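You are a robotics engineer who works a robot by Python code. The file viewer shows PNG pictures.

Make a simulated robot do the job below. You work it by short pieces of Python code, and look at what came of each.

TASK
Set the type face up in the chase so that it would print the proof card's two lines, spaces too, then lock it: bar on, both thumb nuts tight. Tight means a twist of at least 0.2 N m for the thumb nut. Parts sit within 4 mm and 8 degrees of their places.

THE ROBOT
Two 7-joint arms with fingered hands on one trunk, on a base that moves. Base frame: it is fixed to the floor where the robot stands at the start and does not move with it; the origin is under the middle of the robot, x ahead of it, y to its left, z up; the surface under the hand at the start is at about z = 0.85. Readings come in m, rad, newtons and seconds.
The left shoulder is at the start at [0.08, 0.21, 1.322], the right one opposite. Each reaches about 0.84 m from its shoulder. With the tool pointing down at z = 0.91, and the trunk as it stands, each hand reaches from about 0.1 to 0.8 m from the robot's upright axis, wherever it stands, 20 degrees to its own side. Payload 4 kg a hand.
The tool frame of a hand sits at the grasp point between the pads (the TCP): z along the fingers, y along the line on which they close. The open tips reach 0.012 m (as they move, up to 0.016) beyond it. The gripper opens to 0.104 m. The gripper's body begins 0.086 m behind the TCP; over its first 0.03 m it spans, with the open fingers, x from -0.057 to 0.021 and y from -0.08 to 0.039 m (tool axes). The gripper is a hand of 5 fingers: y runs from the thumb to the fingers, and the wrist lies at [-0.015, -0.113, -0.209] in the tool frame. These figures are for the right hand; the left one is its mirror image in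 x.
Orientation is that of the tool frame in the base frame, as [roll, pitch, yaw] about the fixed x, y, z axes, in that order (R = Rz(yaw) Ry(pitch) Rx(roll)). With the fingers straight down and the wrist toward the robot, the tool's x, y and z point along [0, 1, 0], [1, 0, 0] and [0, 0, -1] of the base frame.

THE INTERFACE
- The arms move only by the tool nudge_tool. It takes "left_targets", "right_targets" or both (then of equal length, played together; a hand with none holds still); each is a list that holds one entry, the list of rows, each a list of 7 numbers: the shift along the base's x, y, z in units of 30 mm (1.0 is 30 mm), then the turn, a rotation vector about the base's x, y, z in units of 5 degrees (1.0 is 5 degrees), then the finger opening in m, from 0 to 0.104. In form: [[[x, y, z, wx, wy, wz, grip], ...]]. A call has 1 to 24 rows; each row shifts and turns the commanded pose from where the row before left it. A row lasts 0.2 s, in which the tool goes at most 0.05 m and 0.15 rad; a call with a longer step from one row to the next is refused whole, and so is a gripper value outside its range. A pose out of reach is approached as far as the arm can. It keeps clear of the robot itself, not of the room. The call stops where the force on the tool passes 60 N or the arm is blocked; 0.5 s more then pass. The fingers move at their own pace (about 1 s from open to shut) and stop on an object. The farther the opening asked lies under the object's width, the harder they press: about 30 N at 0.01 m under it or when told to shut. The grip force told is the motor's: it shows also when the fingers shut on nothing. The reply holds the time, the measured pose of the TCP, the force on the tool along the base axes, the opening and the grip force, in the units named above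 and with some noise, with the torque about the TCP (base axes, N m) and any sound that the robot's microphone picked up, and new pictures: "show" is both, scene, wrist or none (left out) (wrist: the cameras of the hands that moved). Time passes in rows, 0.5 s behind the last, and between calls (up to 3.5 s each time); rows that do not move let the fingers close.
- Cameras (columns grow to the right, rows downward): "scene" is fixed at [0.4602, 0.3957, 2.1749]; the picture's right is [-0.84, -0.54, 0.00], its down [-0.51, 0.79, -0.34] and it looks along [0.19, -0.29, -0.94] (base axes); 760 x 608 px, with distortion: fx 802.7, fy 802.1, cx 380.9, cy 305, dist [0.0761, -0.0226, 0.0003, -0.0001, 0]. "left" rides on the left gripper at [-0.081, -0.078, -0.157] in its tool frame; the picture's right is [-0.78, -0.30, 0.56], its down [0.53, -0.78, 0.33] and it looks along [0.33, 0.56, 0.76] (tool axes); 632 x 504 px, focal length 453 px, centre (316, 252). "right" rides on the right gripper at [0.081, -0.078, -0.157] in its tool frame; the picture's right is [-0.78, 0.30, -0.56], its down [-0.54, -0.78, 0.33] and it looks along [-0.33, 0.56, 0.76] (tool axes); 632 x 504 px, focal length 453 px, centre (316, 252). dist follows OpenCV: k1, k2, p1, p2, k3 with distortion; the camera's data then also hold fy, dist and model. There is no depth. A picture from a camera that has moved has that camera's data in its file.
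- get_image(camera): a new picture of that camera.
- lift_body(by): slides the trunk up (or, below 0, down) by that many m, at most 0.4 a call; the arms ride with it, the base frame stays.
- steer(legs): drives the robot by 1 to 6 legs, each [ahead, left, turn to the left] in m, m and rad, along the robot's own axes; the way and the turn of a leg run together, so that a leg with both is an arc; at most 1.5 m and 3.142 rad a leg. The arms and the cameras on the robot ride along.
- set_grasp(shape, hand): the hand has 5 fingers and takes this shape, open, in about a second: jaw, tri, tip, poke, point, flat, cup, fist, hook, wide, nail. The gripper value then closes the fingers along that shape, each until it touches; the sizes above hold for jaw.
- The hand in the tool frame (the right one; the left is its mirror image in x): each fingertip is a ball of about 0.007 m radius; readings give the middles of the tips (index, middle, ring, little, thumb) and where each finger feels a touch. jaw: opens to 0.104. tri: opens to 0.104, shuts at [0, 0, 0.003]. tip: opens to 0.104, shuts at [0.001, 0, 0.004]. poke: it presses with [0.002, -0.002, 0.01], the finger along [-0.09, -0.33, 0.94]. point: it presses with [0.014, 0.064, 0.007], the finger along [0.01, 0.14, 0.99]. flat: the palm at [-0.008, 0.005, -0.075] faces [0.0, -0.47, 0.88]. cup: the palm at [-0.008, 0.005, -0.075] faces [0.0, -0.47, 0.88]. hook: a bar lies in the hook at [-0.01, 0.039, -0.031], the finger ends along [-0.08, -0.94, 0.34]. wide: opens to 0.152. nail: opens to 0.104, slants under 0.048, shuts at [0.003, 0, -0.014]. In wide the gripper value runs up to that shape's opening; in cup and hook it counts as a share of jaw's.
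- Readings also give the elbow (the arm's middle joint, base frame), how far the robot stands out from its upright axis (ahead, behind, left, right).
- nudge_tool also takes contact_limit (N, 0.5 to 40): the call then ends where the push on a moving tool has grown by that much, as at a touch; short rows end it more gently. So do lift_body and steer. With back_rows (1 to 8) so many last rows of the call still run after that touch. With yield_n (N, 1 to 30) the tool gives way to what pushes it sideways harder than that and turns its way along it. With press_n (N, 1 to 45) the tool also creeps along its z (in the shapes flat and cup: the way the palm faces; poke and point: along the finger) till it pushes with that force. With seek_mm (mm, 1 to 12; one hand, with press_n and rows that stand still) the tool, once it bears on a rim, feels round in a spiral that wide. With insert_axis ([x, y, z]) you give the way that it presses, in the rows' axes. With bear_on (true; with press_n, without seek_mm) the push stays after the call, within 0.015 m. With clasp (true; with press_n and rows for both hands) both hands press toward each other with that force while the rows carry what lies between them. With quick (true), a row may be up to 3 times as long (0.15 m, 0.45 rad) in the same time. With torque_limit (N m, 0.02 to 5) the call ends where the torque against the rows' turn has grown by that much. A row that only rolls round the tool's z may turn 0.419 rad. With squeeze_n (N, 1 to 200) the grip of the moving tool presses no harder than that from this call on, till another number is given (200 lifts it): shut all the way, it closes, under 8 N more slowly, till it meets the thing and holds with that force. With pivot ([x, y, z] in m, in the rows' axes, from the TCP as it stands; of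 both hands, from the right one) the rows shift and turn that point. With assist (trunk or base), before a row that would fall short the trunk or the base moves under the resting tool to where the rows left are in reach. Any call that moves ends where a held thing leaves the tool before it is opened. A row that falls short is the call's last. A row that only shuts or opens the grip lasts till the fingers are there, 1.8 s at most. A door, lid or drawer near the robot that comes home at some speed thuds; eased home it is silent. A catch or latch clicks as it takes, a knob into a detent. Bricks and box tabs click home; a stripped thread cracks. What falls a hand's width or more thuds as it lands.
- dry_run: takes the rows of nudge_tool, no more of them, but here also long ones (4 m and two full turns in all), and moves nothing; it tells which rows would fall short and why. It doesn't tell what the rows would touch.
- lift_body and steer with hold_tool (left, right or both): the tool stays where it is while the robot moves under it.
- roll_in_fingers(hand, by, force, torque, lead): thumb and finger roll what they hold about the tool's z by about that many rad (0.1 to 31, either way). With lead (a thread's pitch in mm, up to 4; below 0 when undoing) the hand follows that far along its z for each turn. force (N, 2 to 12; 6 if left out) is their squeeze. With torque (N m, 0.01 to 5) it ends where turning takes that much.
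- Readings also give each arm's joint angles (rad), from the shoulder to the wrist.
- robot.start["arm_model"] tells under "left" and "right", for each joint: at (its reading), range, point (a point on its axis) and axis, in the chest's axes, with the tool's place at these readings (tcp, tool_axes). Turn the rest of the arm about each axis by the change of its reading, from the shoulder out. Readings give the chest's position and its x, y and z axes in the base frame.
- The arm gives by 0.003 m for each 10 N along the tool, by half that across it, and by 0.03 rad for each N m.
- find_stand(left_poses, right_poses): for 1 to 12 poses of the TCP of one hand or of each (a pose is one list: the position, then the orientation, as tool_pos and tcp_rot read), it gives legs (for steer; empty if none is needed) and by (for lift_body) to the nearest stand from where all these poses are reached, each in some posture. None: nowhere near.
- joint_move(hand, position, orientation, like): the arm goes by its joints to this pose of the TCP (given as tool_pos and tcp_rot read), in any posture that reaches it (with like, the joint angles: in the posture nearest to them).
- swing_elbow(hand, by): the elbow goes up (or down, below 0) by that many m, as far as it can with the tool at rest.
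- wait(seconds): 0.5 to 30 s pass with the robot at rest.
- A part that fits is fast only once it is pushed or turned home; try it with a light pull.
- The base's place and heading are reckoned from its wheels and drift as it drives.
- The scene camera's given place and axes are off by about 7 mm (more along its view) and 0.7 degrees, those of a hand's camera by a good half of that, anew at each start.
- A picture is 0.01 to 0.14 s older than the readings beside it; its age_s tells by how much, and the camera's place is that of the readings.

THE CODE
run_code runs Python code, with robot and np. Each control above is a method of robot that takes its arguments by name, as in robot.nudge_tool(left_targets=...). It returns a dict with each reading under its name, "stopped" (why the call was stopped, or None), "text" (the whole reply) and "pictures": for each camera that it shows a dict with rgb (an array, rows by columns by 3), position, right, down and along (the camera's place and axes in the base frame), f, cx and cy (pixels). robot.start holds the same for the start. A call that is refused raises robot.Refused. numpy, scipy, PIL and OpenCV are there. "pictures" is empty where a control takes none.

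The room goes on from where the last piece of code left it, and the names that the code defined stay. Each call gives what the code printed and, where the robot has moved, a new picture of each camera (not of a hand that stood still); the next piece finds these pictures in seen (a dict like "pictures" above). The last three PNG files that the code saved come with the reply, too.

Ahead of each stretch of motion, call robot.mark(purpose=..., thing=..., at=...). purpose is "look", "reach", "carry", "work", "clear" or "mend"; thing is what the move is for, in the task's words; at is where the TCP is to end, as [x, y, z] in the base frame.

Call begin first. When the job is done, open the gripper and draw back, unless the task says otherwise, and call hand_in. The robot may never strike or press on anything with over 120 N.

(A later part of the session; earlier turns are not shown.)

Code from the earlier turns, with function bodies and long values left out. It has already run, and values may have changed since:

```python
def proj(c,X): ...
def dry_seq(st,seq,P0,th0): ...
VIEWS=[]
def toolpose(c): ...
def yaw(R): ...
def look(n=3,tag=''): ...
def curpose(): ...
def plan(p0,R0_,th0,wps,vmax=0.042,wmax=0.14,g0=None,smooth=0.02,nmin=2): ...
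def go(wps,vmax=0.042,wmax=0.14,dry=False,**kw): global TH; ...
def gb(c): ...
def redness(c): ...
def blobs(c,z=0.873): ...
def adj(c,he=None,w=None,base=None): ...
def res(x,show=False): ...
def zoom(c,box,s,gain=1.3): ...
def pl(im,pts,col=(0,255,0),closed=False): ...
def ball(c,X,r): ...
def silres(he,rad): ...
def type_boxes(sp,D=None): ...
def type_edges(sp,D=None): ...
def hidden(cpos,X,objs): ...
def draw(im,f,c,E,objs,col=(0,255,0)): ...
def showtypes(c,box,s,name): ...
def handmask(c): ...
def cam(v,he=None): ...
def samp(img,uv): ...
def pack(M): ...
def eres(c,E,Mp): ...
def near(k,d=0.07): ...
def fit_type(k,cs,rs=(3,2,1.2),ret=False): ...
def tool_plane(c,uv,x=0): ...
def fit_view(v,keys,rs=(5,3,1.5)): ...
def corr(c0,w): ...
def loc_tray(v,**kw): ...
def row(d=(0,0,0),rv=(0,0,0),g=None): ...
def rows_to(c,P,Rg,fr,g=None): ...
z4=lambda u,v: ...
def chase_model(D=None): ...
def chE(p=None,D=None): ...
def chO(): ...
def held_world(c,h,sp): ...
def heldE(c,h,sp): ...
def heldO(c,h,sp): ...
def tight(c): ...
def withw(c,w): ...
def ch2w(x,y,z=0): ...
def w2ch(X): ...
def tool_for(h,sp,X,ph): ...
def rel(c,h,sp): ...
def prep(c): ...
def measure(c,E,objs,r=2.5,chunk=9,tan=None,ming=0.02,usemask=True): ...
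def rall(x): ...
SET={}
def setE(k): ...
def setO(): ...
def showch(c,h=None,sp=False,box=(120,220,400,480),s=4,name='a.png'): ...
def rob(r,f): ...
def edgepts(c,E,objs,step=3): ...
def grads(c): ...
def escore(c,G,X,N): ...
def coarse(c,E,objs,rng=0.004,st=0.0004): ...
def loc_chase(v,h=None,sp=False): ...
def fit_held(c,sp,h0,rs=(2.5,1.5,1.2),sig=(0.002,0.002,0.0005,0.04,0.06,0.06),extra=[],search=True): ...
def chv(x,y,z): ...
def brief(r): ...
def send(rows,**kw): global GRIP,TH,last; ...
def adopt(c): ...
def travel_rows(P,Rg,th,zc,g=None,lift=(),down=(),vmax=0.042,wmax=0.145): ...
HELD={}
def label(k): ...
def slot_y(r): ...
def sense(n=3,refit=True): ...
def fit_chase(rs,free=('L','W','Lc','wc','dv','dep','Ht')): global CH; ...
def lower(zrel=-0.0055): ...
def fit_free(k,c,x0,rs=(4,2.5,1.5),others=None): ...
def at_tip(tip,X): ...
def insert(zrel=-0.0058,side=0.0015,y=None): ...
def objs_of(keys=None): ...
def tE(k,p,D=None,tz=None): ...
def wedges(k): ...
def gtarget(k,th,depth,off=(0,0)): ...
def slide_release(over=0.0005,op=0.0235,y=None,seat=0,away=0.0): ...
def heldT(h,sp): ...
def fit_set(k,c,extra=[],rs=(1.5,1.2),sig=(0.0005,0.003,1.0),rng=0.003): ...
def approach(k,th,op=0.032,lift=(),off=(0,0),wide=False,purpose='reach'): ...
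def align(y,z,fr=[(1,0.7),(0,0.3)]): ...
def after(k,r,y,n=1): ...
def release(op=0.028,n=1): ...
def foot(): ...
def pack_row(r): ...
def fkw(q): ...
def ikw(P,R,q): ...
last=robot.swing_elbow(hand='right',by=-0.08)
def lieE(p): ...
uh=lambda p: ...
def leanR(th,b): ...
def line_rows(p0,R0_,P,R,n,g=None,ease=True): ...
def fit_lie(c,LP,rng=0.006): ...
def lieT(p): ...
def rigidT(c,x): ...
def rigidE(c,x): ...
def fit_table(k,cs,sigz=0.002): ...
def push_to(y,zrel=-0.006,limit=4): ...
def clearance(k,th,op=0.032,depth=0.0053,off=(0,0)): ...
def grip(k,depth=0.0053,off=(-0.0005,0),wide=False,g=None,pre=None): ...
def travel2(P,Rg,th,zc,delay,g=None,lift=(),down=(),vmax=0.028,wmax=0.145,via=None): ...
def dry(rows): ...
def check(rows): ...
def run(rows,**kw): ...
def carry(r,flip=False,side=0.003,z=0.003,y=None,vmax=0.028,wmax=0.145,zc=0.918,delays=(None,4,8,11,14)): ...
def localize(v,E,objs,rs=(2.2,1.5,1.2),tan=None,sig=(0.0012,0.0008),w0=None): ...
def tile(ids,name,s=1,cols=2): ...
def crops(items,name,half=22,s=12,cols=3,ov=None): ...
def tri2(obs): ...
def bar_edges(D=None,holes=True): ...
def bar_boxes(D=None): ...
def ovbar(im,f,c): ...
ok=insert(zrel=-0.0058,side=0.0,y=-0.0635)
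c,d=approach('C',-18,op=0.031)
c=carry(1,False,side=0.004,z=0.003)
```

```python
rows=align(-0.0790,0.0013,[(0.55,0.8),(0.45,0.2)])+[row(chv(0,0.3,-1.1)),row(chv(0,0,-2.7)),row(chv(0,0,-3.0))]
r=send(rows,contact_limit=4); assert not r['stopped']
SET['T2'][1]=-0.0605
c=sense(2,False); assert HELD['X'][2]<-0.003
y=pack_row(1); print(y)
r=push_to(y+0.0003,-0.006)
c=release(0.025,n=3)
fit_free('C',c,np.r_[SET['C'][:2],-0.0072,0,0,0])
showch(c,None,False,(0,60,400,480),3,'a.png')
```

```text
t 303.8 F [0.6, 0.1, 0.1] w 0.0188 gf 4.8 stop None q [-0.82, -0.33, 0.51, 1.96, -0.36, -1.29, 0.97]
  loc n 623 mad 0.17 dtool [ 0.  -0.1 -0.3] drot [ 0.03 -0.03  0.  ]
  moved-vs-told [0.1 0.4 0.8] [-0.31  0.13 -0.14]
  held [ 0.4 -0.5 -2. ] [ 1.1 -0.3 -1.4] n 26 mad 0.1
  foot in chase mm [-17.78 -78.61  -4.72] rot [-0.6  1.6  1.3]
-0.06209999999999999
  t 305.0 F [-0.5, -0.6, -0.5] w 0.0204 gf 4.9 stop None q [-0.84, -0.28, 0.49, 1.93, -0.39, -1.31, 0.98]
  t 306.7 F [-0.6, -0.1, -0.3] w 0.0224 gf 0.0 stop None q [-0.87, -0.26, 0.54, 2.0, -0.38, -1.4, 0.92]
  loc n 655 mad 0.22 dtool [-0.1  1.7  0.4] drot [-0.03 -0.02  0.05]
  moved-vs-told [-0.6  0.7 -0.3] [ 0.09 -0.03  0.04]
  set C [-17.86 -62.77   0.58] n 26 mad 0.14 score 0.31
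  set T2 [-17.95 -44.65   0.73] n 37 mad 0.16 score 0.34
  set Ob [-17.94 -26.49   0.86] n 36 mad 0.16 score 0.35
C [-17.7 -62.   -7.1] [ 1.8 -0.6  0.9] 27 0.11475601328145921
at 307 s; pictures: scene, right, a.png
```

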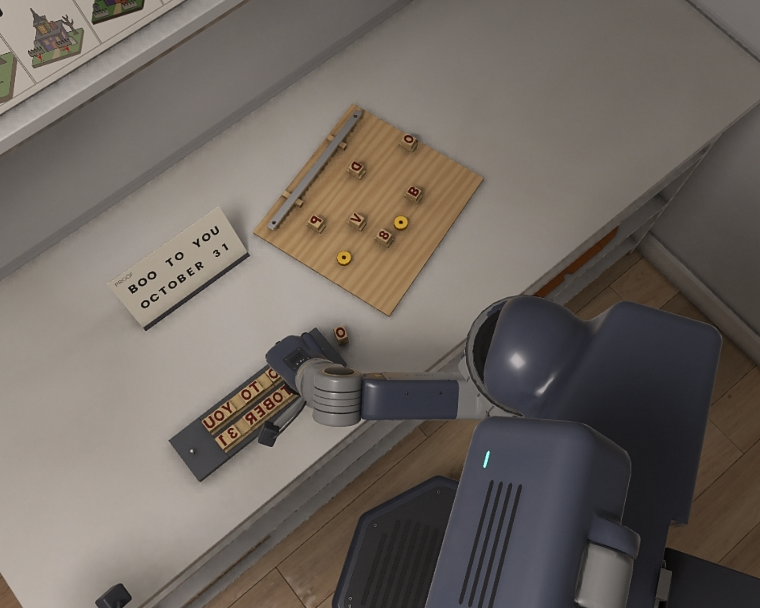

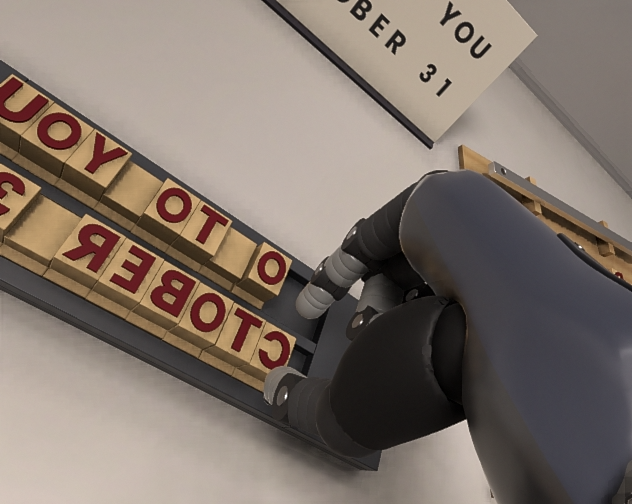

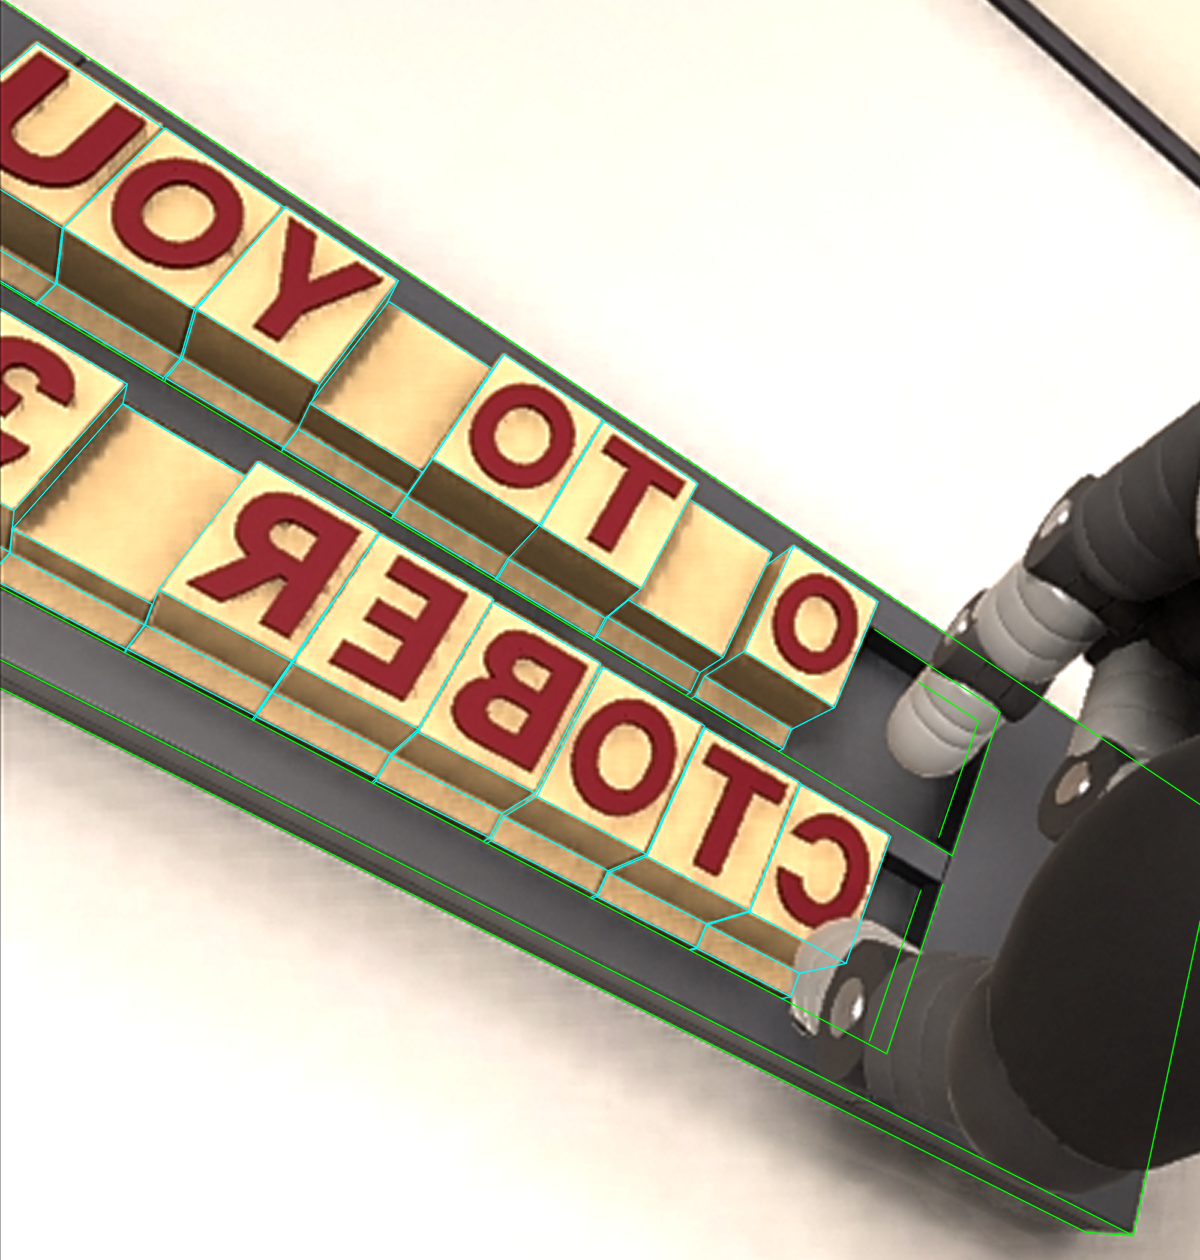

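```python
c,d=approach('Oc',2,op=0.031,off=(-0.001,0))
showtypes(c,(160,230,420,480),3,'a.png')
assert np.abs(d[:2]).max()<0.8 and abs(d[2])<3
grip('Oc',off=(-0.001,0))
c=carry(0,False,side=0.0,z=0.003,y=-0.0802)
showch(c,HELD['h'],False,(140,200,420,490),4,'b.png')
```

```text
t 310.2 F [0.9, -0.1, -0.3] w 0.0271 gf 0.1 stop None q [-1.57, -1.0, 2.07, 0.63, 1.41, -0.97, -1.02]
  loc n 93 mad 0.21 dtool [ 0.2 -1.  -1.2] drot [ 0.    0.01 -0.01]
  moved-vs-told [ 0.9 -1.8  0.2] [ 0.13  0.21 -0.14]
  refit Oc (36, np.float64(0.2381589793667437)) [0.06 0.01 0.31]
  t 312.0 F [0.4, 0.9, 0.0] w 0.0188 gf 5.1 stop None q [-1.6, -0.99, 2.08, 0.56, 1.43, -0.94, -1.09]
  > right_mean force: [-0.08, -0.02, 0.05]
  tips [0.0014 0.0153 0.0033] [-0.0007 -0.017   0.0024] [[0.001, 0.0106, 0.0034], None, None, None, [0.0001, -0.0112, 0.002]]
  held [ 0.8  0.5 -1.9] [ 0.3 -0.7 -0.6] n 37 mad 0.16
  path None 23
  t 317.1 F [1.0, -0.1, -0.1] w 0.0188 gf 5.2 stop None q [-0.88, -0.25, 0.68, 1.92, -0.31, -1.26, 0.85]
  tips [-0.0008, 0.0168, 0.0037] [-0.0007, -0.017, 0.0024] elbow [0.4036, 0.0458, 1.0353]
  loc n 619 mad 0.16 dtool [ 0.9 -0.1  0. ] drot [ 0.02 -0.02  0.02]
  moved-vs-told [ 0.7  2.  -0.7] [-0.08  0.19 -0.02]
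  held [ 1.3 -0.  -2.3] [ 0.5 -2.  -0.3] n 42 mad 0.11
  set sp1 [ 18.79 -25.97   0.36] n 35 mad 0.11 score 0.37
  set Of [ 18.68 -45.03   0.31] n 42 mad 0.08 score 0.38
  set T2 [-18.05 -44.77   0.81] n 46 mad 0.18 score 0.35
  set C [-17.96 -62.86   0.97] n 47 mad 0.15 score 0.35
  foot in chase mm [ 17.58 -78.11   2.72] rot [-1.4  0.4 -0.3]
at 317 s; pictures: scene, right, a.png, b.png
```

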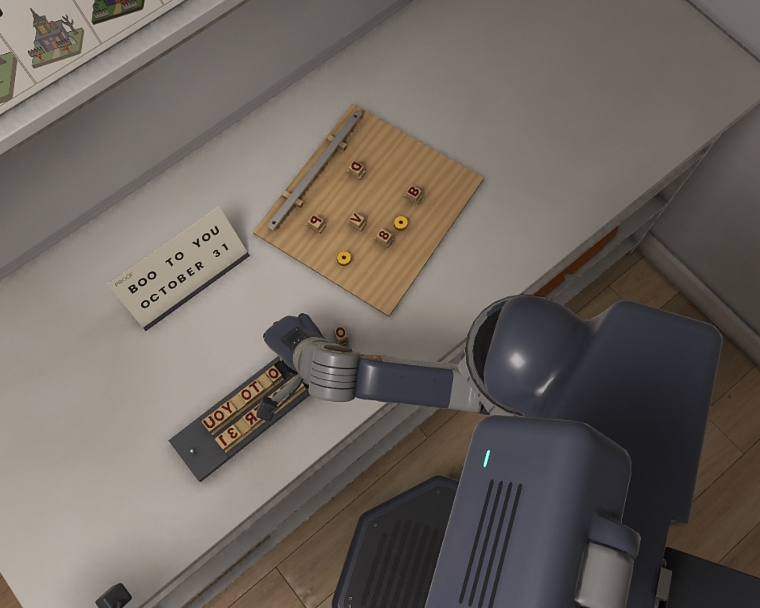

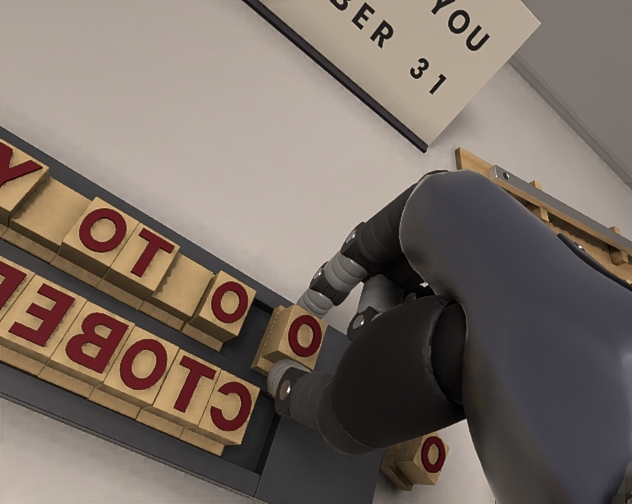

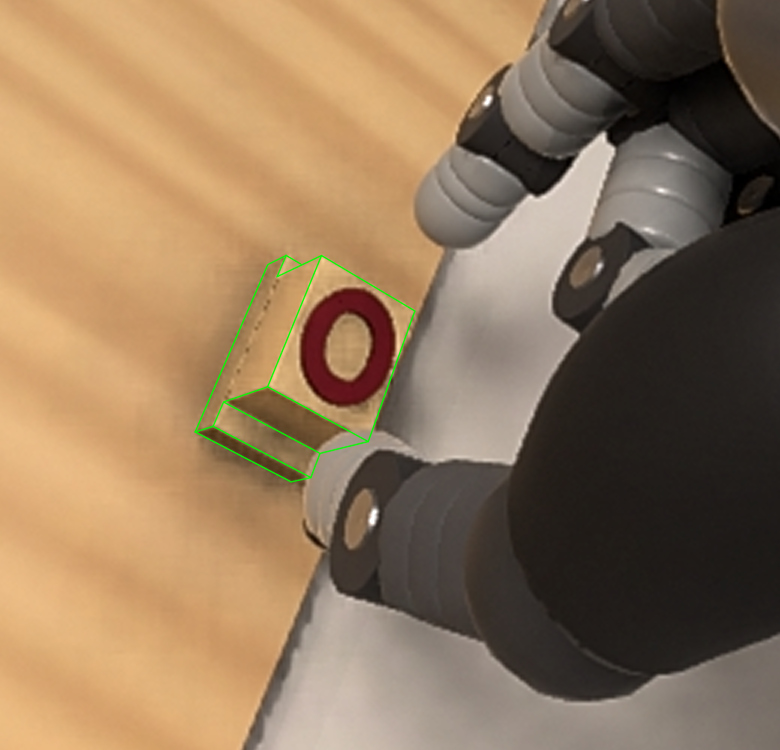

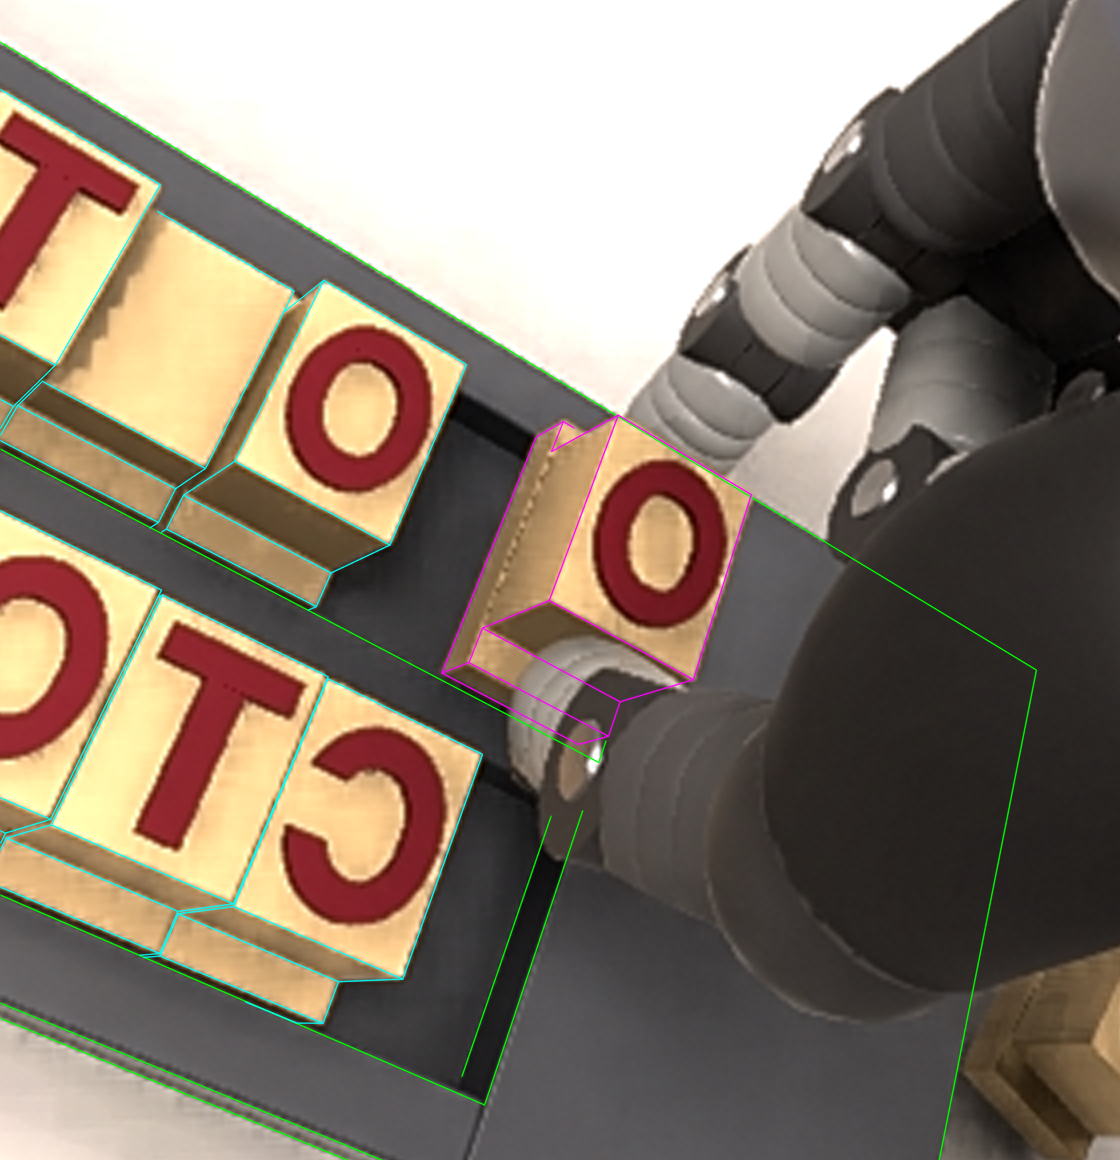

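```python
ok=insert(zrel=-0.0056,side=0.0,y=-0.0803); print(ok)
c=sense(2,False)
assert ok and HELD['X'][2]<-0.004
c=release(0.025,n=1)
fit_free('Oc',c,np.r_[SET['Oc'][:2],-0.0072,0,0,0]); fit_free('C',c,np.r_[SET['C'][:2],-0.0072,0,0,0])
showch(c,None,False,(100,160,400,480),3,'a.png')
for th in(1.3,181.3):
    P,R=gtarget('B2',th,0.0053); print(th,clearance('B2',th,0.031),dry(travel_rows(P,R,th,0.922,0.031,down=(0.008,))))
```

```text
t 318.4 F [1.7, -1.4, 1.2] w 0.0188 gf 5.1 stop None q [-0.87, -0.3, 0.67, 1.9, -0.29, -1.19, 0.88]
True
  loc n 593 mad 0.14 dtool [ 0.1 -0.2 -0.1] drot [-0.03 -0.    0.04]
  moved-vs-told [-0.3 -0.4 -0. ] [ 0.09 -0.26  0.17]
  held [ 0.8  1.5 -2.6] [ 1.5 -2.  -0.8] n 38 mad 0.1
  foot in chase mm [ 19.65 -81.24  -5.34] rot [0.2 0.8 0.7]
  t 319.9 F [0.0, -0.7, 0.2] w 0.0237 gf 0.2 stop None q [-0.86, -0.26, 0.69, 1.98, -0.27, -1.28, 0.81]
  loc n 597 mad 0.13 dtool [ 0.7  0.6 -0.3] drot [ 0.03 -0.03 -0.03]
  moved-vs-told [-0.4  0.6  0.4] [-0.07  0.11  0.05]
  set Oc [ 18.44 -81.27   0.23] n 43 mad 0.18 score 0.37
Oc [ 18.6 -81.4  -7.4] [-0.4 -0.4  0.2] 37 0.11805635839347155
C [-17.9 -62.8  -7.7] [0.6 0.1 1. ] 40 0.11957258758427688
1.3 [('idx', 56.0, 'D'), ('thb', 85.8, '8')] every row is in reach
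181.3 [('idx', 86.5, '8'), ('thb', 62.8, 'D')] right hand would fall short: row 21, 22, 23, 24 (row 21: joint 7 at its end (1 is at the shoulder); short by 0.007 m and 0.07 rad; another posture of the arm reaches the last pose; with assist the robot looks for a place from which the rows are in reach)
at 320 s; pictures: scene, right, a.png
```

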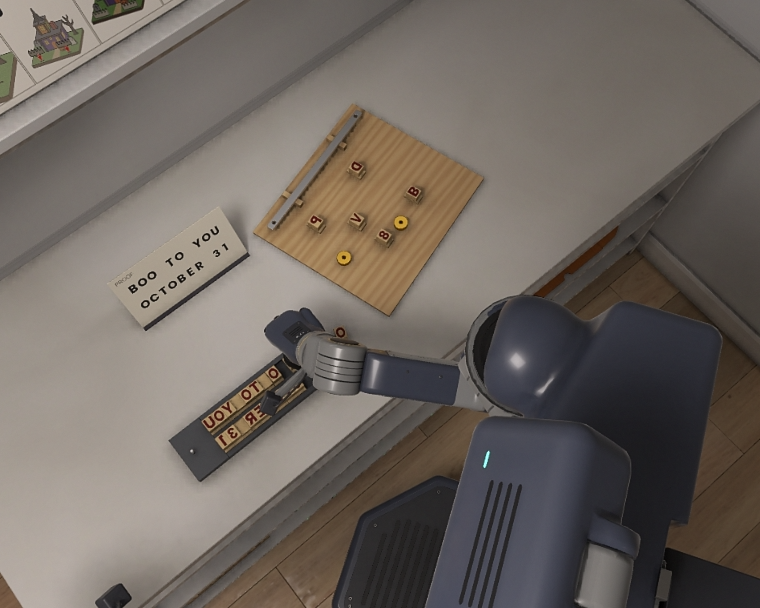

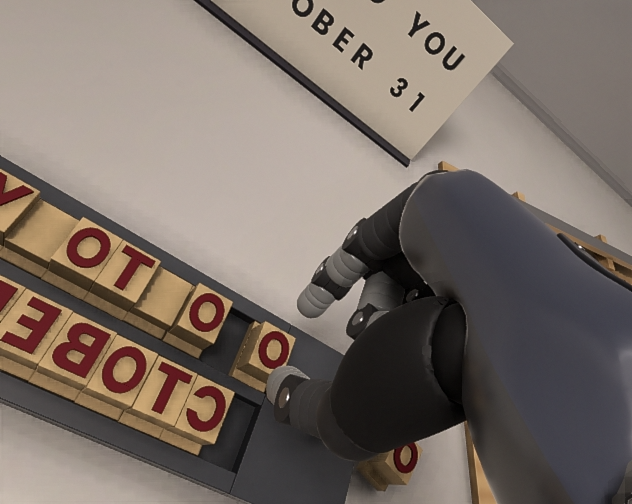

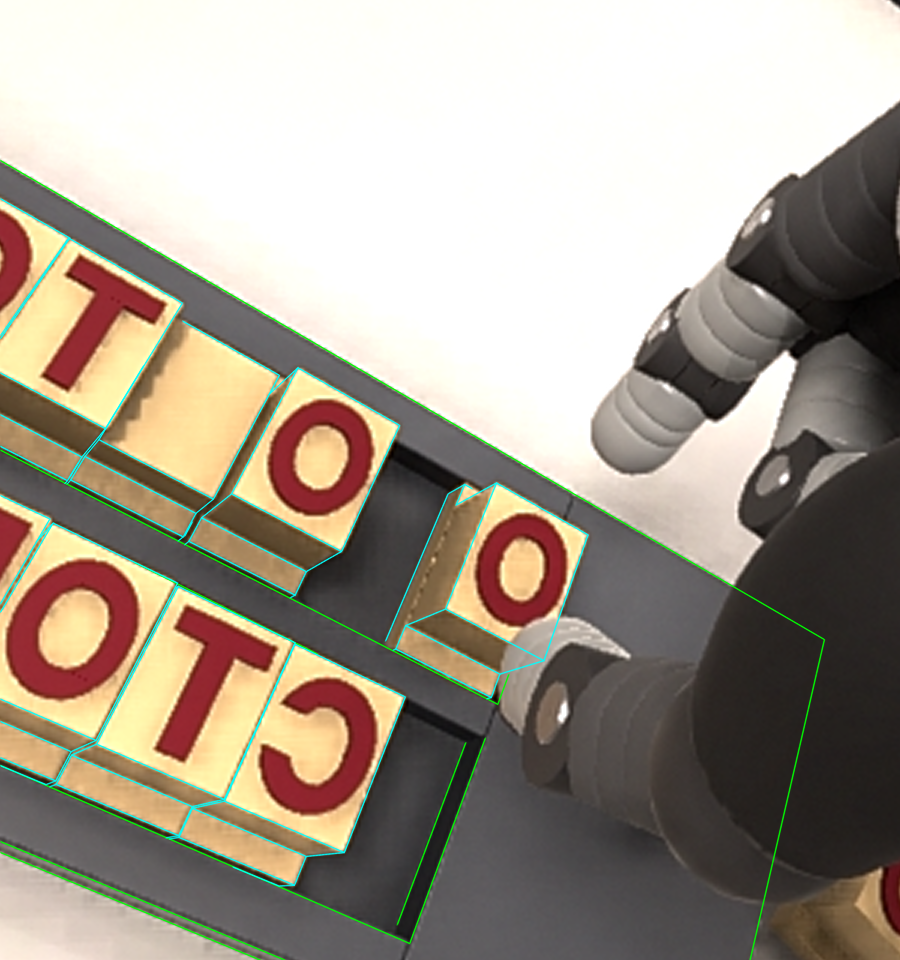

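```python
c,d=approach('B2',1,op=0.031,off=(0.0008,0))
showtypes(c,(160,230,420,480),3,'a.png')
assert np.abs(d[:2]).max()<0.8 and abs(d[2])<3
grip('B2',off=(0.0008,0))
c=carry(0,True,side=0.004,z=0.003)
showch(c,HELD['h'],False,(140,200,420,490),4,'b.png')
```

```text
t 322.7 F [-0.3, -0.2, 0.2] w 0.0309 gf 0.0 stop None q [-1.11, -0.88, 1.66, 1.28, 1.28, -0.91, -0.66]
  loc n 184 mad 0.23 dtool [0.5 0.3 0.9] drot [ 0.01 -0.   -0.05]
  moved-vs-told [ 0.2 -0.7  0.1] [ 0.15 -0.03 -0.23]
  refit B2 (33, np.float64(0.2424699967077115)) [ 0.1  -0.04  0.17]
  t 324.9 F [-0.2, 0.9, 0.5] w 0.0176 gf 2.7 stop None q [-1.12, -0.86, 1.65, 1.23, 1.28, -0.87, -0.72]
  > right_mean force: [0.01, -0.11, 0.16]
  tips [0.0003 0.0147 0.0041] [-0.0006 -0.0195  0.0031] [[0.0002, 0.009, 0.0035], None, None, None, [-0.0007, -0.0131, 0.0026]]
  held [-1.  -1.6 -1.9] [ 0.1 -0.6 -1.6] n 42 mad 0.13
  path 8 34
  t 328.9 F [0.1, -0.3, 0.1] w 0.0185 gf 5.0 stop None q [-1.31, -0.71, 1.29, 1.87, 0.99, -1.05, -0.54]
  t 335.7 F [0.7, -0.4, 0.2] w 0.0166 gf 1.4 stop None q [0.9, 0.86, -1.36, 1.15, 1.32, -1.9, -2.28]
  tips [-0.0002, 0.015, 0.0035] [0.0014, -0.019, 0.0031] elbow [0.6206, -0.0287, 1.1202]
  loc n 84 mad 0.07 dtool [-1.1  1.4 -1.3] drot [0.01 0.   0.03]
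  moved-vs-told [-1.9  1.4 -0.3] [ 0.3   0.25 -0.15]
  held [-0.4 -2.6 -1.7] [-0.  -0.1 -0.3] n 38 mad 0.1
  set Of not seen
  set Oc not seen
  set T2 not seen
  set C [-18.37 -61.7    0.4 ] n 10 mad 0.1 score 0.23
  foot in chase mm [  16.93 -103.26    2.52] rot [-0.2  0.4 -1.4]
at 336 s; pictures: scene, right, a.png, b.png
```

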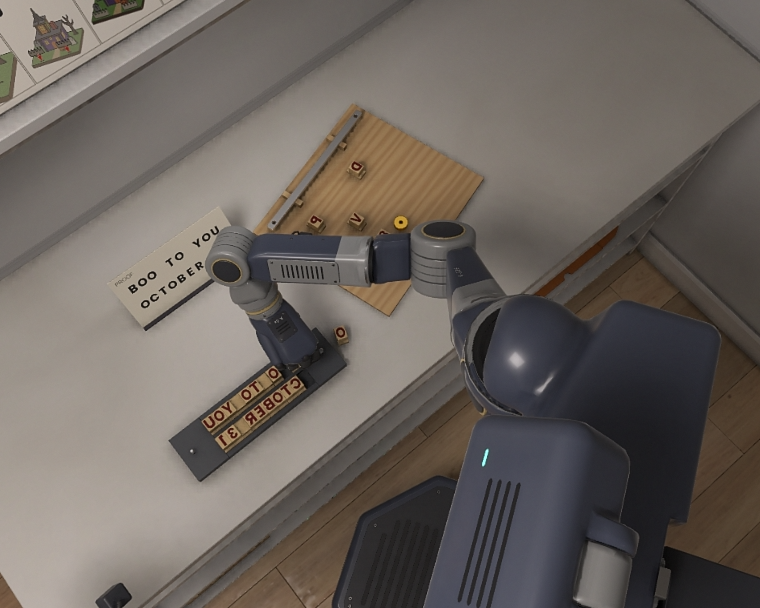

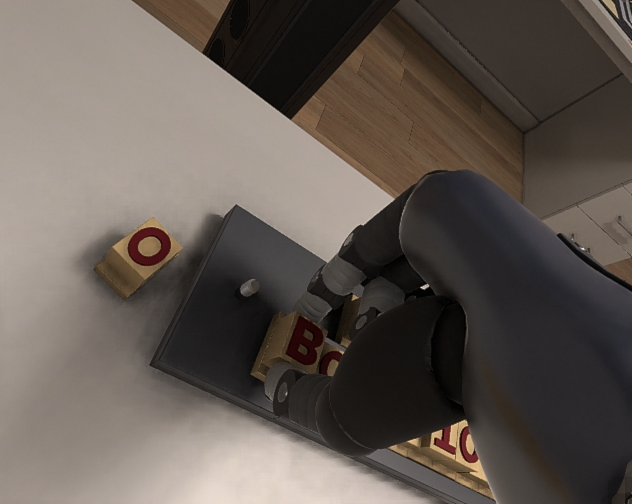

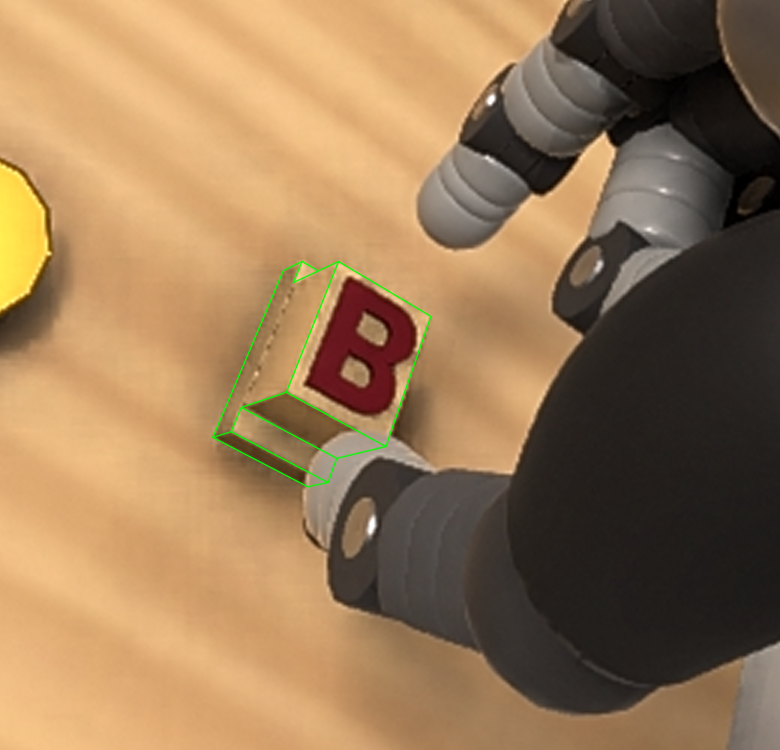

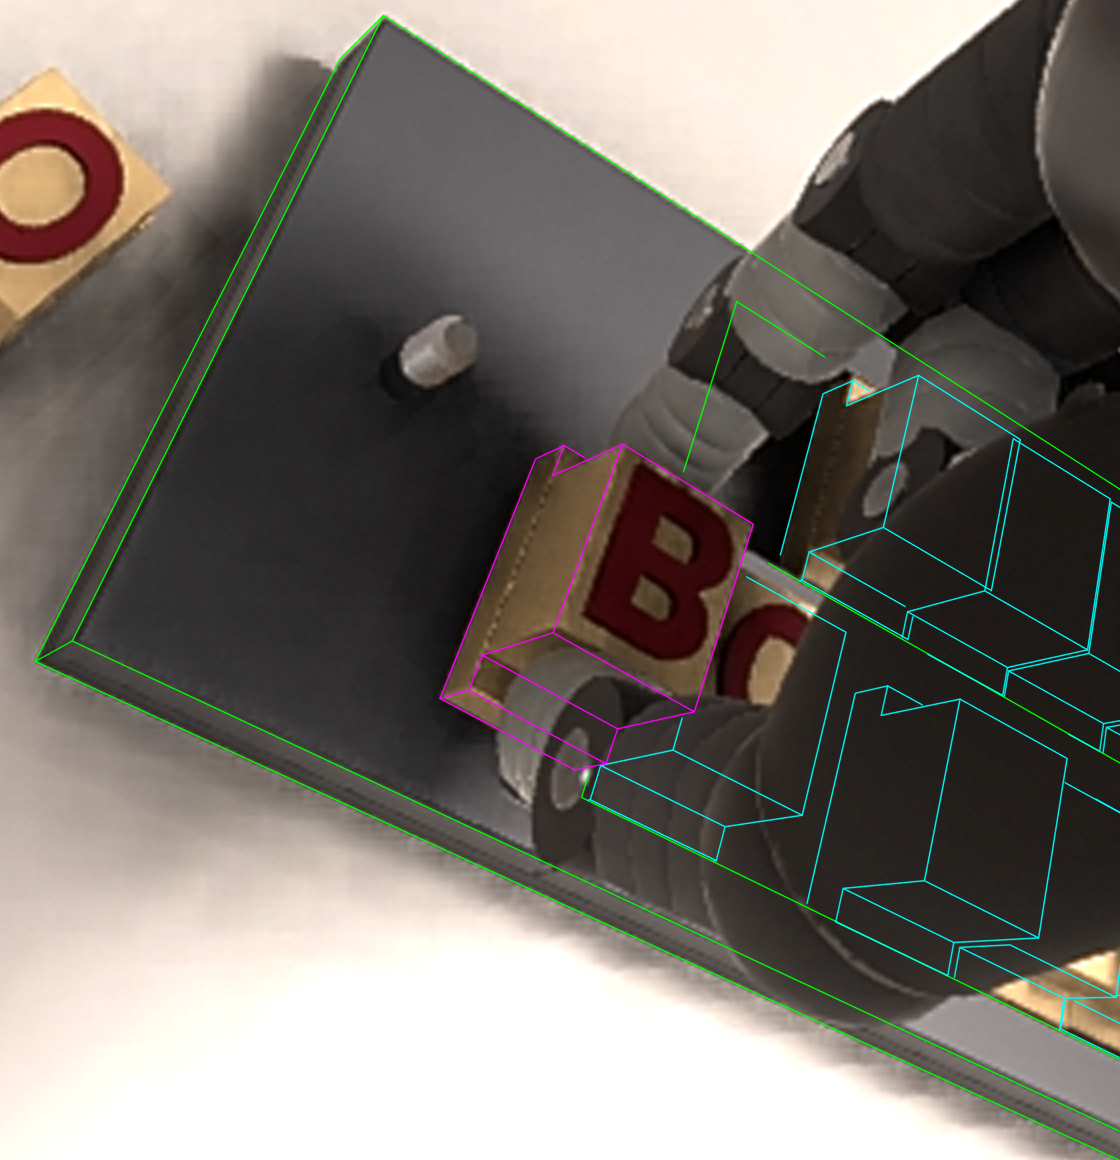

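```python
r=robot.get_image(camera='right'); print([k for k in r]); print(r['text'][:300])
print(last['text'])
print(SET['C'])
```

```text
['stopped', 'text', 'taken', 'pictures']
taken
t: 335.7
left_tool_pos: [0.7551, 0.6487, 1.0752]
left_tcp_rot: [-3.138, -0.001, 1.823]
left_wrist_force: [-0.3, 0.6, 0.4]
left_moment: [-0.01, -0.01, -0.03]
left_gripper_width: 0.1037
left_gripper_force: 0.0
left_shape: jaw
left_fingertips: [[-0.0055, 0.0591, 0.003], [0.0118, 0.0592, 0.004], [0.0273, 0.0607, 0.0003], [0.0426, 0.0575, -0.0189], [-0.0002, -0.0588, 0.0018]]
left_joint angles: [0.115, 0.492, -0.019, 1.918, 0.068, -1.765, -0.059]
left_elbow: [0.4627, 0.5729, 1.0484]
right_tool_pos: [0.7672, 0.1441, 0.8898]
right_tcp_rot: [3.134, -0.007, -1.908]
right_wrist_force: [0.7, -0.4, 0.2]
right_moment: [0.04, -0.01, -0.04]
right_gripper_width: 0.0166
right_gripper_force: 1.4
right_shape: tip
right_fingertips: [[-0.0002, 0.015, 0.0035], [-0.0074, -0.0028, -0.0538], [-0.0254, -0.0059, -0.0612], [-0.0363, -0.0072, -0.0669], [0.0014, -0.019, 0.0031]]
right_touch: [[0.0003, 0.0096, 0.0042], -, -, -, [0.0002, -0.0119, 0.0027]]
right_joint angles: [0.899, 0.855, -1.36, 1.154, 1.318, -1.895, -2.276]
right_elbow: [0.6206, -0.0287, 1.1202]
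right joints allow a turn about the tool's z of: [4.189, -1.222]
trunk travel left (down, up): [-0.697, 0.143]
robot x, y, heading: [0.3223, 0.3038, 0.256]
stands out: [0.581, 0.27, 0.287, 0.471]
chest position: [0.3243, 0.3051, 1.3222]
chest axes: [[0.9683, 0.2498, -0.0025], [-0.2498, 0.9683, 0.0004], [0.0025, 0.0002, 1.0]]
[-0.01837174 -0.06169521  0.3950815 ]
at 336 s; pictures: none, as the robot has not moved
```

```python
SET['C']=np.array([-0.018,-0.0628,0.9])
rows=[row(g=0.0125)]; GRIP=0.0125
rows+=align(-0.0990,0.0014,[(1,1)])+[row(chv(0,s,0)) for s in(5,5,4,2.5)]
r=send(rows,squeeze_n=5,contact_limit=4); assert not r['stopped']
SET['Oc'][1]=-0.0645
c=sense(3,False)
showch(c,HELD['h'],False,(140,200,420,490),4,'b.png')
```

```text
t 337.3 F [0.6, 0.8, 0.1] w 0.0181 gf 5.0 stop None q [0.83, 0.89, -1.4, 1.13, 1.37, -1.85, -2.26]
  loc n 127 mad 0.1 dtool [-1.7  1.2  0.4] drot [-0.    0.01 -0.01]
  moved-vs-told [-0.2  0.6  0.1] [-0.18 -0.04  0.07]
  held [-0.7 -2.2 -1.7] [ 0.6 -0.1  0.9] n 37 mad 0.1
  foot in chase mm [ 17.51 -81.77   1.48] rot [-0.2 -0.8 -1.1]
at 337 s; pictures: scene, right, b.png
```

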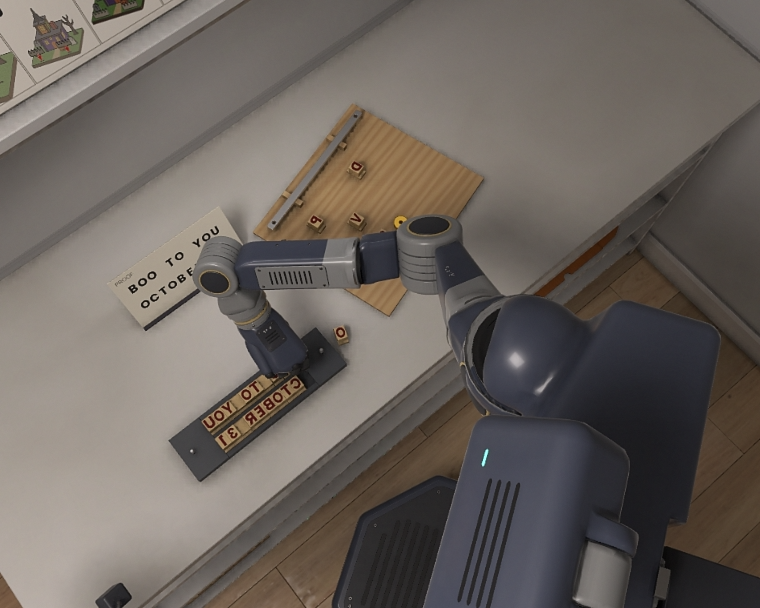

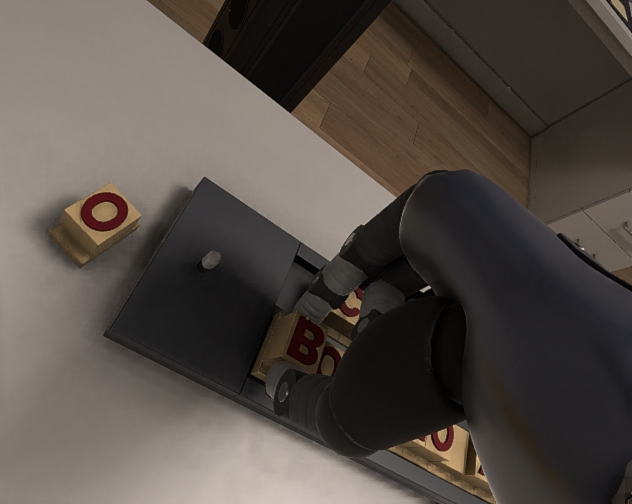

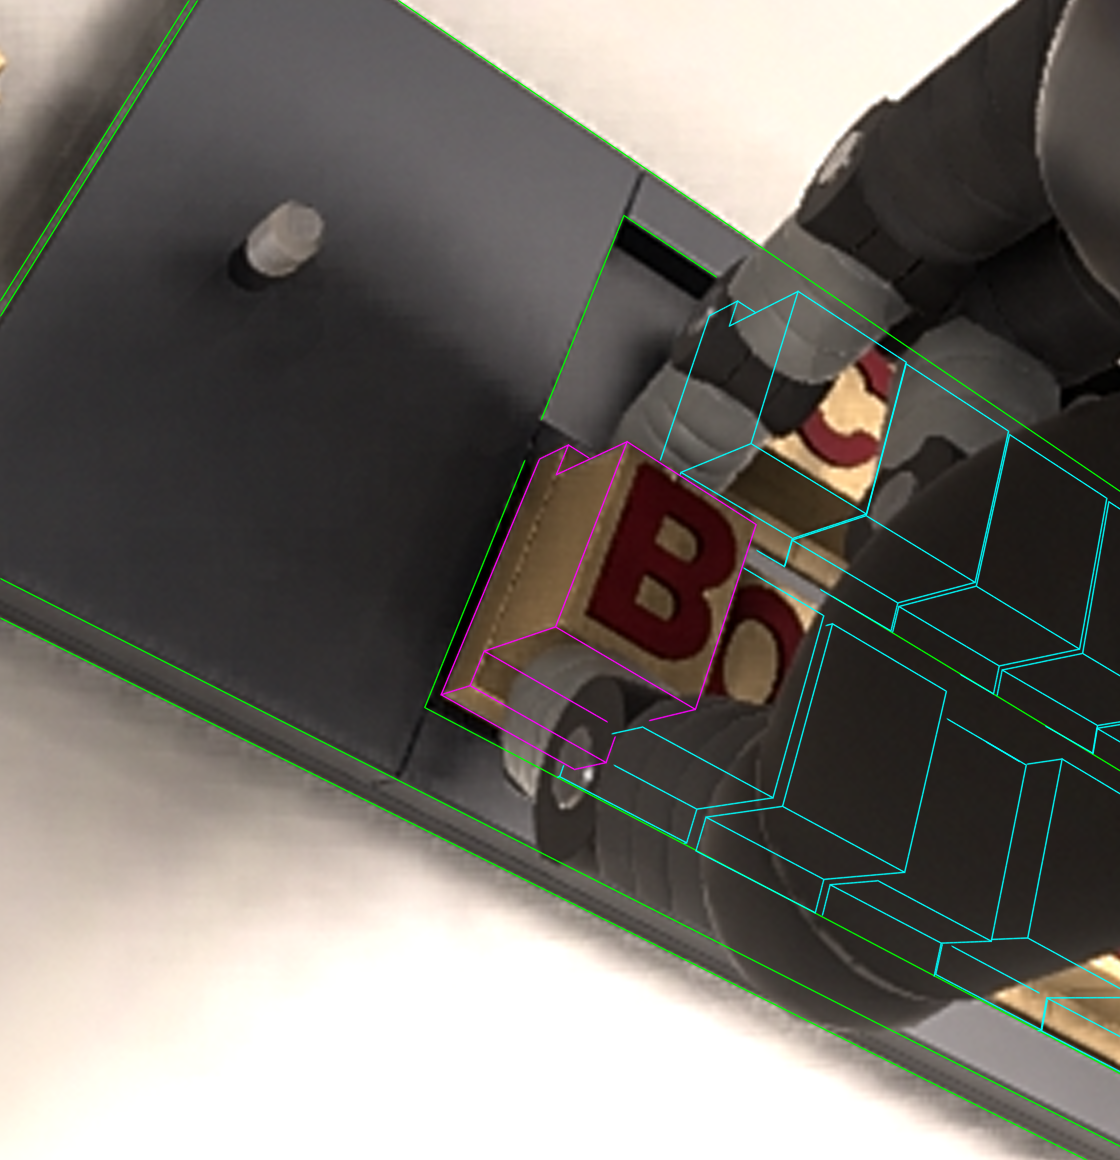

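```python
rows=align(-0.0806,0.0013,[(1,1)])+[row(chv(0,0,-1.1)),row(chv(0,0,-2.7)),row(chv(0,0,-3.0))]
r=send(rows,contact_limit=4); assert not r['stopped']
pack_row(0)
c=sense(2,False); assert HELD['X'][2]<-0.004
c=release(0.025,n=2)
fit_free('B2',c,np.r_[SET['B2'][:2],-0.0072,0,0,0]); fit_free('C',c,np.r_[SET['C'][:2],-0.0072,0,0,0])
showch(c,None,False,(140,200,420,490),4,'a.png')
```

```text
t 338.4 F [-0.5, 0.6, 0.0] w 0.0181 gf 5.0 stop None q [0.81, 0.89, -1.4, 1.08, 1.37, -1.85, -2.3]
  loc n 109 mad 0.1 dtool [-1.4  1.9 -0.4] drot [0.01 0.01 0.01]
  moved-vs-told [-0.3 -1.1  0. ] [-0.24  0.08  0.23]
  held [-0.6 -2.2 -1.8] [0.  0.2 0.1] n 24 mad 0.13
  foot in chase mm [ 17.94 -81.9   -5.34] rot [-0.5  0.6  1. ]
  t 339.9 F [-0.8, 0.1, -0.2] w 0.026 gf 0.0 stop None q [0.83, 0.96, -1.44, 1.16, 1.46, -1.86, -2.24]
  loc n 180 mad 0.13 dtool [-0.7  2.4  0.1] drot [ 0.01  0.   -0.01]
  moved-vs-told [-0.7  0.2 -0.7] [ 0.01 -0.1  -0.01]
  set B2 [ 18.14 -82.27  -0.07] n 35 mad 0.18 score 0.3
  set Oc [ 17.95 -63.17   0.38] n 11 mad 0.12 score 0.3
B2 [ 18.1 -81.7  -7.8] [ 0.9 -0.9 -0.4] 35 0.13528582453175922
C [-18.9 -62.3  -6.7] [0.1 0.7 0.6] 21 0.10709000414556817
at 340 s; pictures: scene, right, a.png
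```

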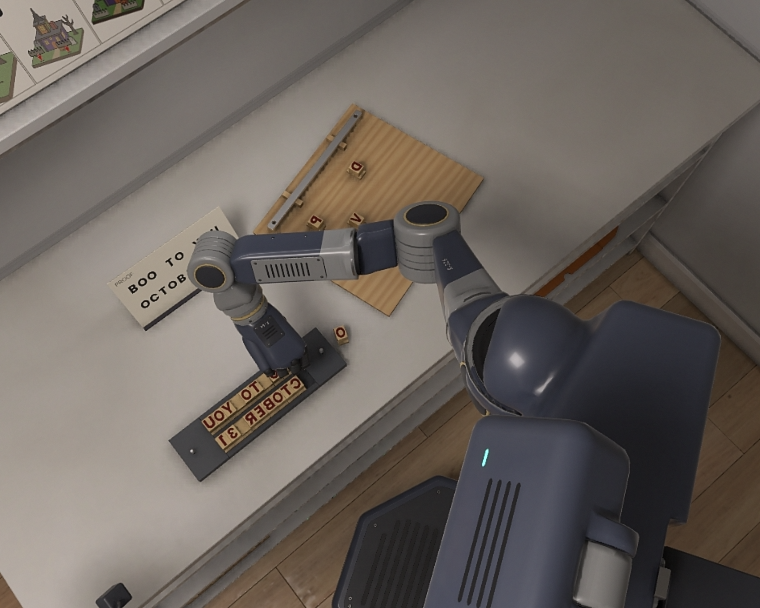

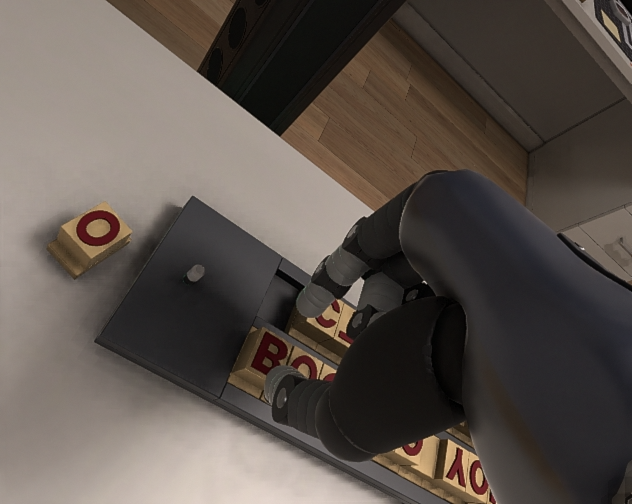

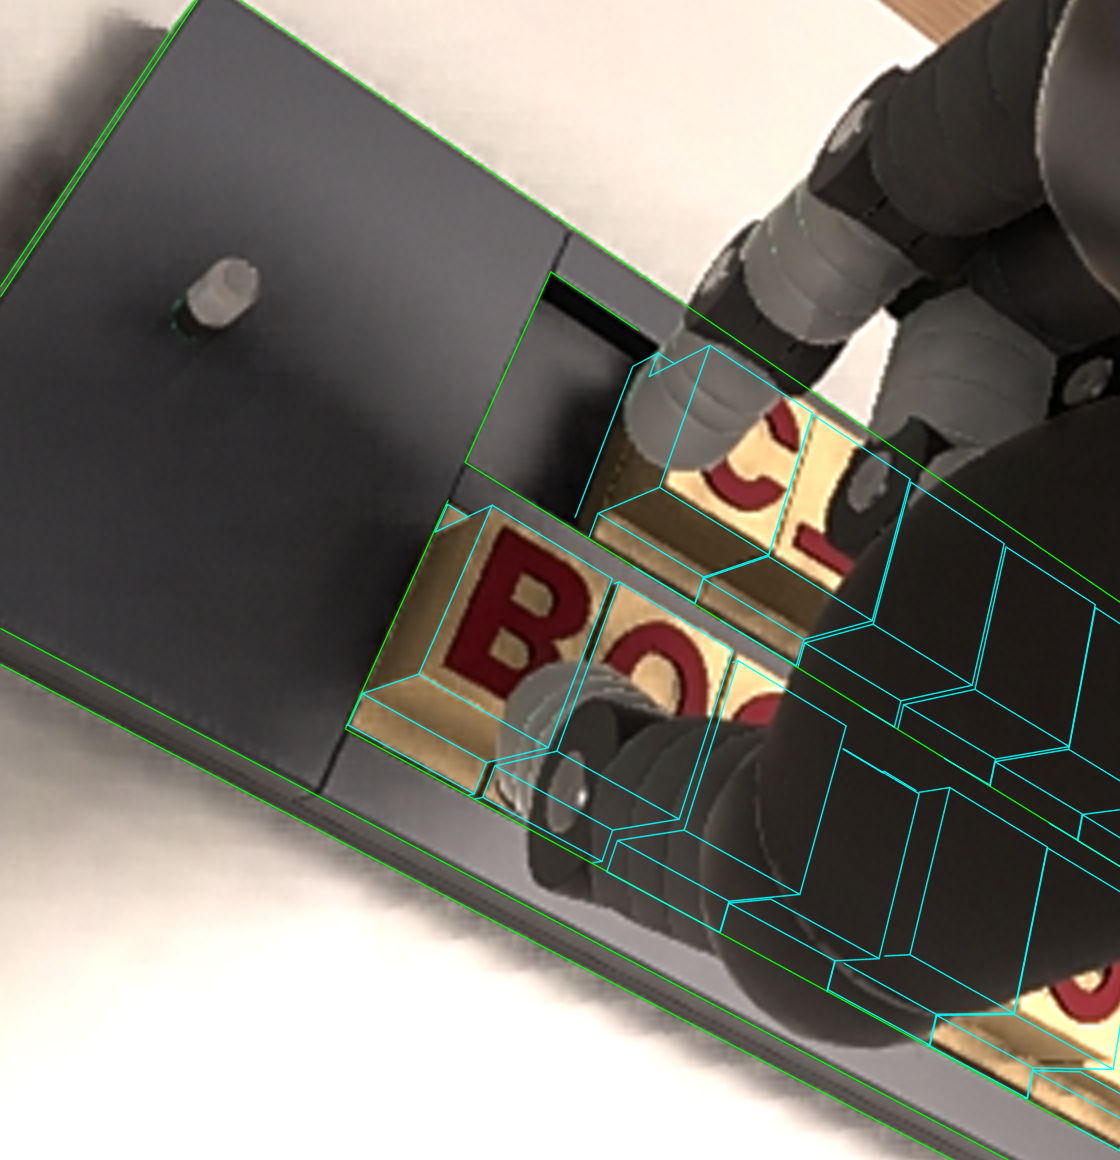

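```python
cA=c
ids=[i for i,v in enumerate(VIEWS) if v['tag'].startswith(('place','after','tilt','press','hover9'))]
for i in ids:
    c0=cam(VIEWS[i]); out=[]
    for sy in(-1,1):
        X=ch2w(0,sy*0.130,0.01); uv=np.ravel(proj(c0,X)); ok=10<uv[0]<622 and 10<uv[1]<494 and c0['hm'][int(uv[1]),int(uv[0])]==0
        out.append((int(uv[0]),int(uv[1])) if ok else None)
    if any(out): print(i,VIEWS[i]['tag'],out,(w2ch(c0['position'])*1000).round(0))
```

```text
7 hover9 [None, (172, 337)] [-57. 165. 187.]
10 after9 [None, (160, 342)] [-56. 161. 200.]
25 placeOe [None, (120, 311)] [-53. 143. 183.]
26 placeOe [None, (126, 297)] [-60. 144. 181.]
27 placeOe [None, (124, 300)] [-56. 143. 178.]
28 afterOe [None, (112, 317)] [-56. 144. 204.]
29 press3 [None, (138, 289)] [-66. 145. 189.]
32 placeY [None, (77, 278)] [-60. 123. 185.]
33 placeY [None, (81, 274)] [-58. 125. 175.]
34 afterY [None, (69, 291)] [-59. 124. 202.]
37 placesp2 [None, (382, 183)] [-99. -65. 176.]
38 placesp2 [None, (387, 180)] [-94. -69. 167.]
39 aftersp2 [None, (359, 203)] [-96. -68. 195.]
42 placeR [None, (14, 133)] [-95.  77. 184.]
44 placeR [None, (99, 172)] [-96. 106. 177.]
45 afterR [None, (87, 204)] [-96. 106. 203.]
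48 placesp3 [(384, 162), None] [ 96.  73. 180.]
49 placesp3 [(393, 155), None] [103.  75. 167.]
50 aftersp3 [(360, 173), None] [101.  75. 195.]
73 placeE [(28, 259), None] [  54. -109.  183.]
74 placeE [(32, 258), None] [  56. -108.  184.]
75 placeE [(36, 244), None] [  59. -107.  175.]
76 afterE [(31, 271), None] [  58. -108.  202.]
79 placeB1 [(90, 298), None] [  56. -127.  187.]
80 placeB1 [(89, 277), None] [  63. -129.  180.]
81 placeB1 [(94, 278), None] [  61. -131.  174.]
82 afterB1 [(30, 272), None] [  62. -111.  201.]
120 placeB2 [(250, 287), None] [  91. -186.  185.]
121 placeB2 [(214, 256), None] [  93. -162.  183.]
122 placeB2 [(224, 250), None] [  98. -161.  175.]
123 afterB2 [(200, 273), None] [  97. -162.  202.]
at 340 s; pictures: none, as the robot has not moved
```

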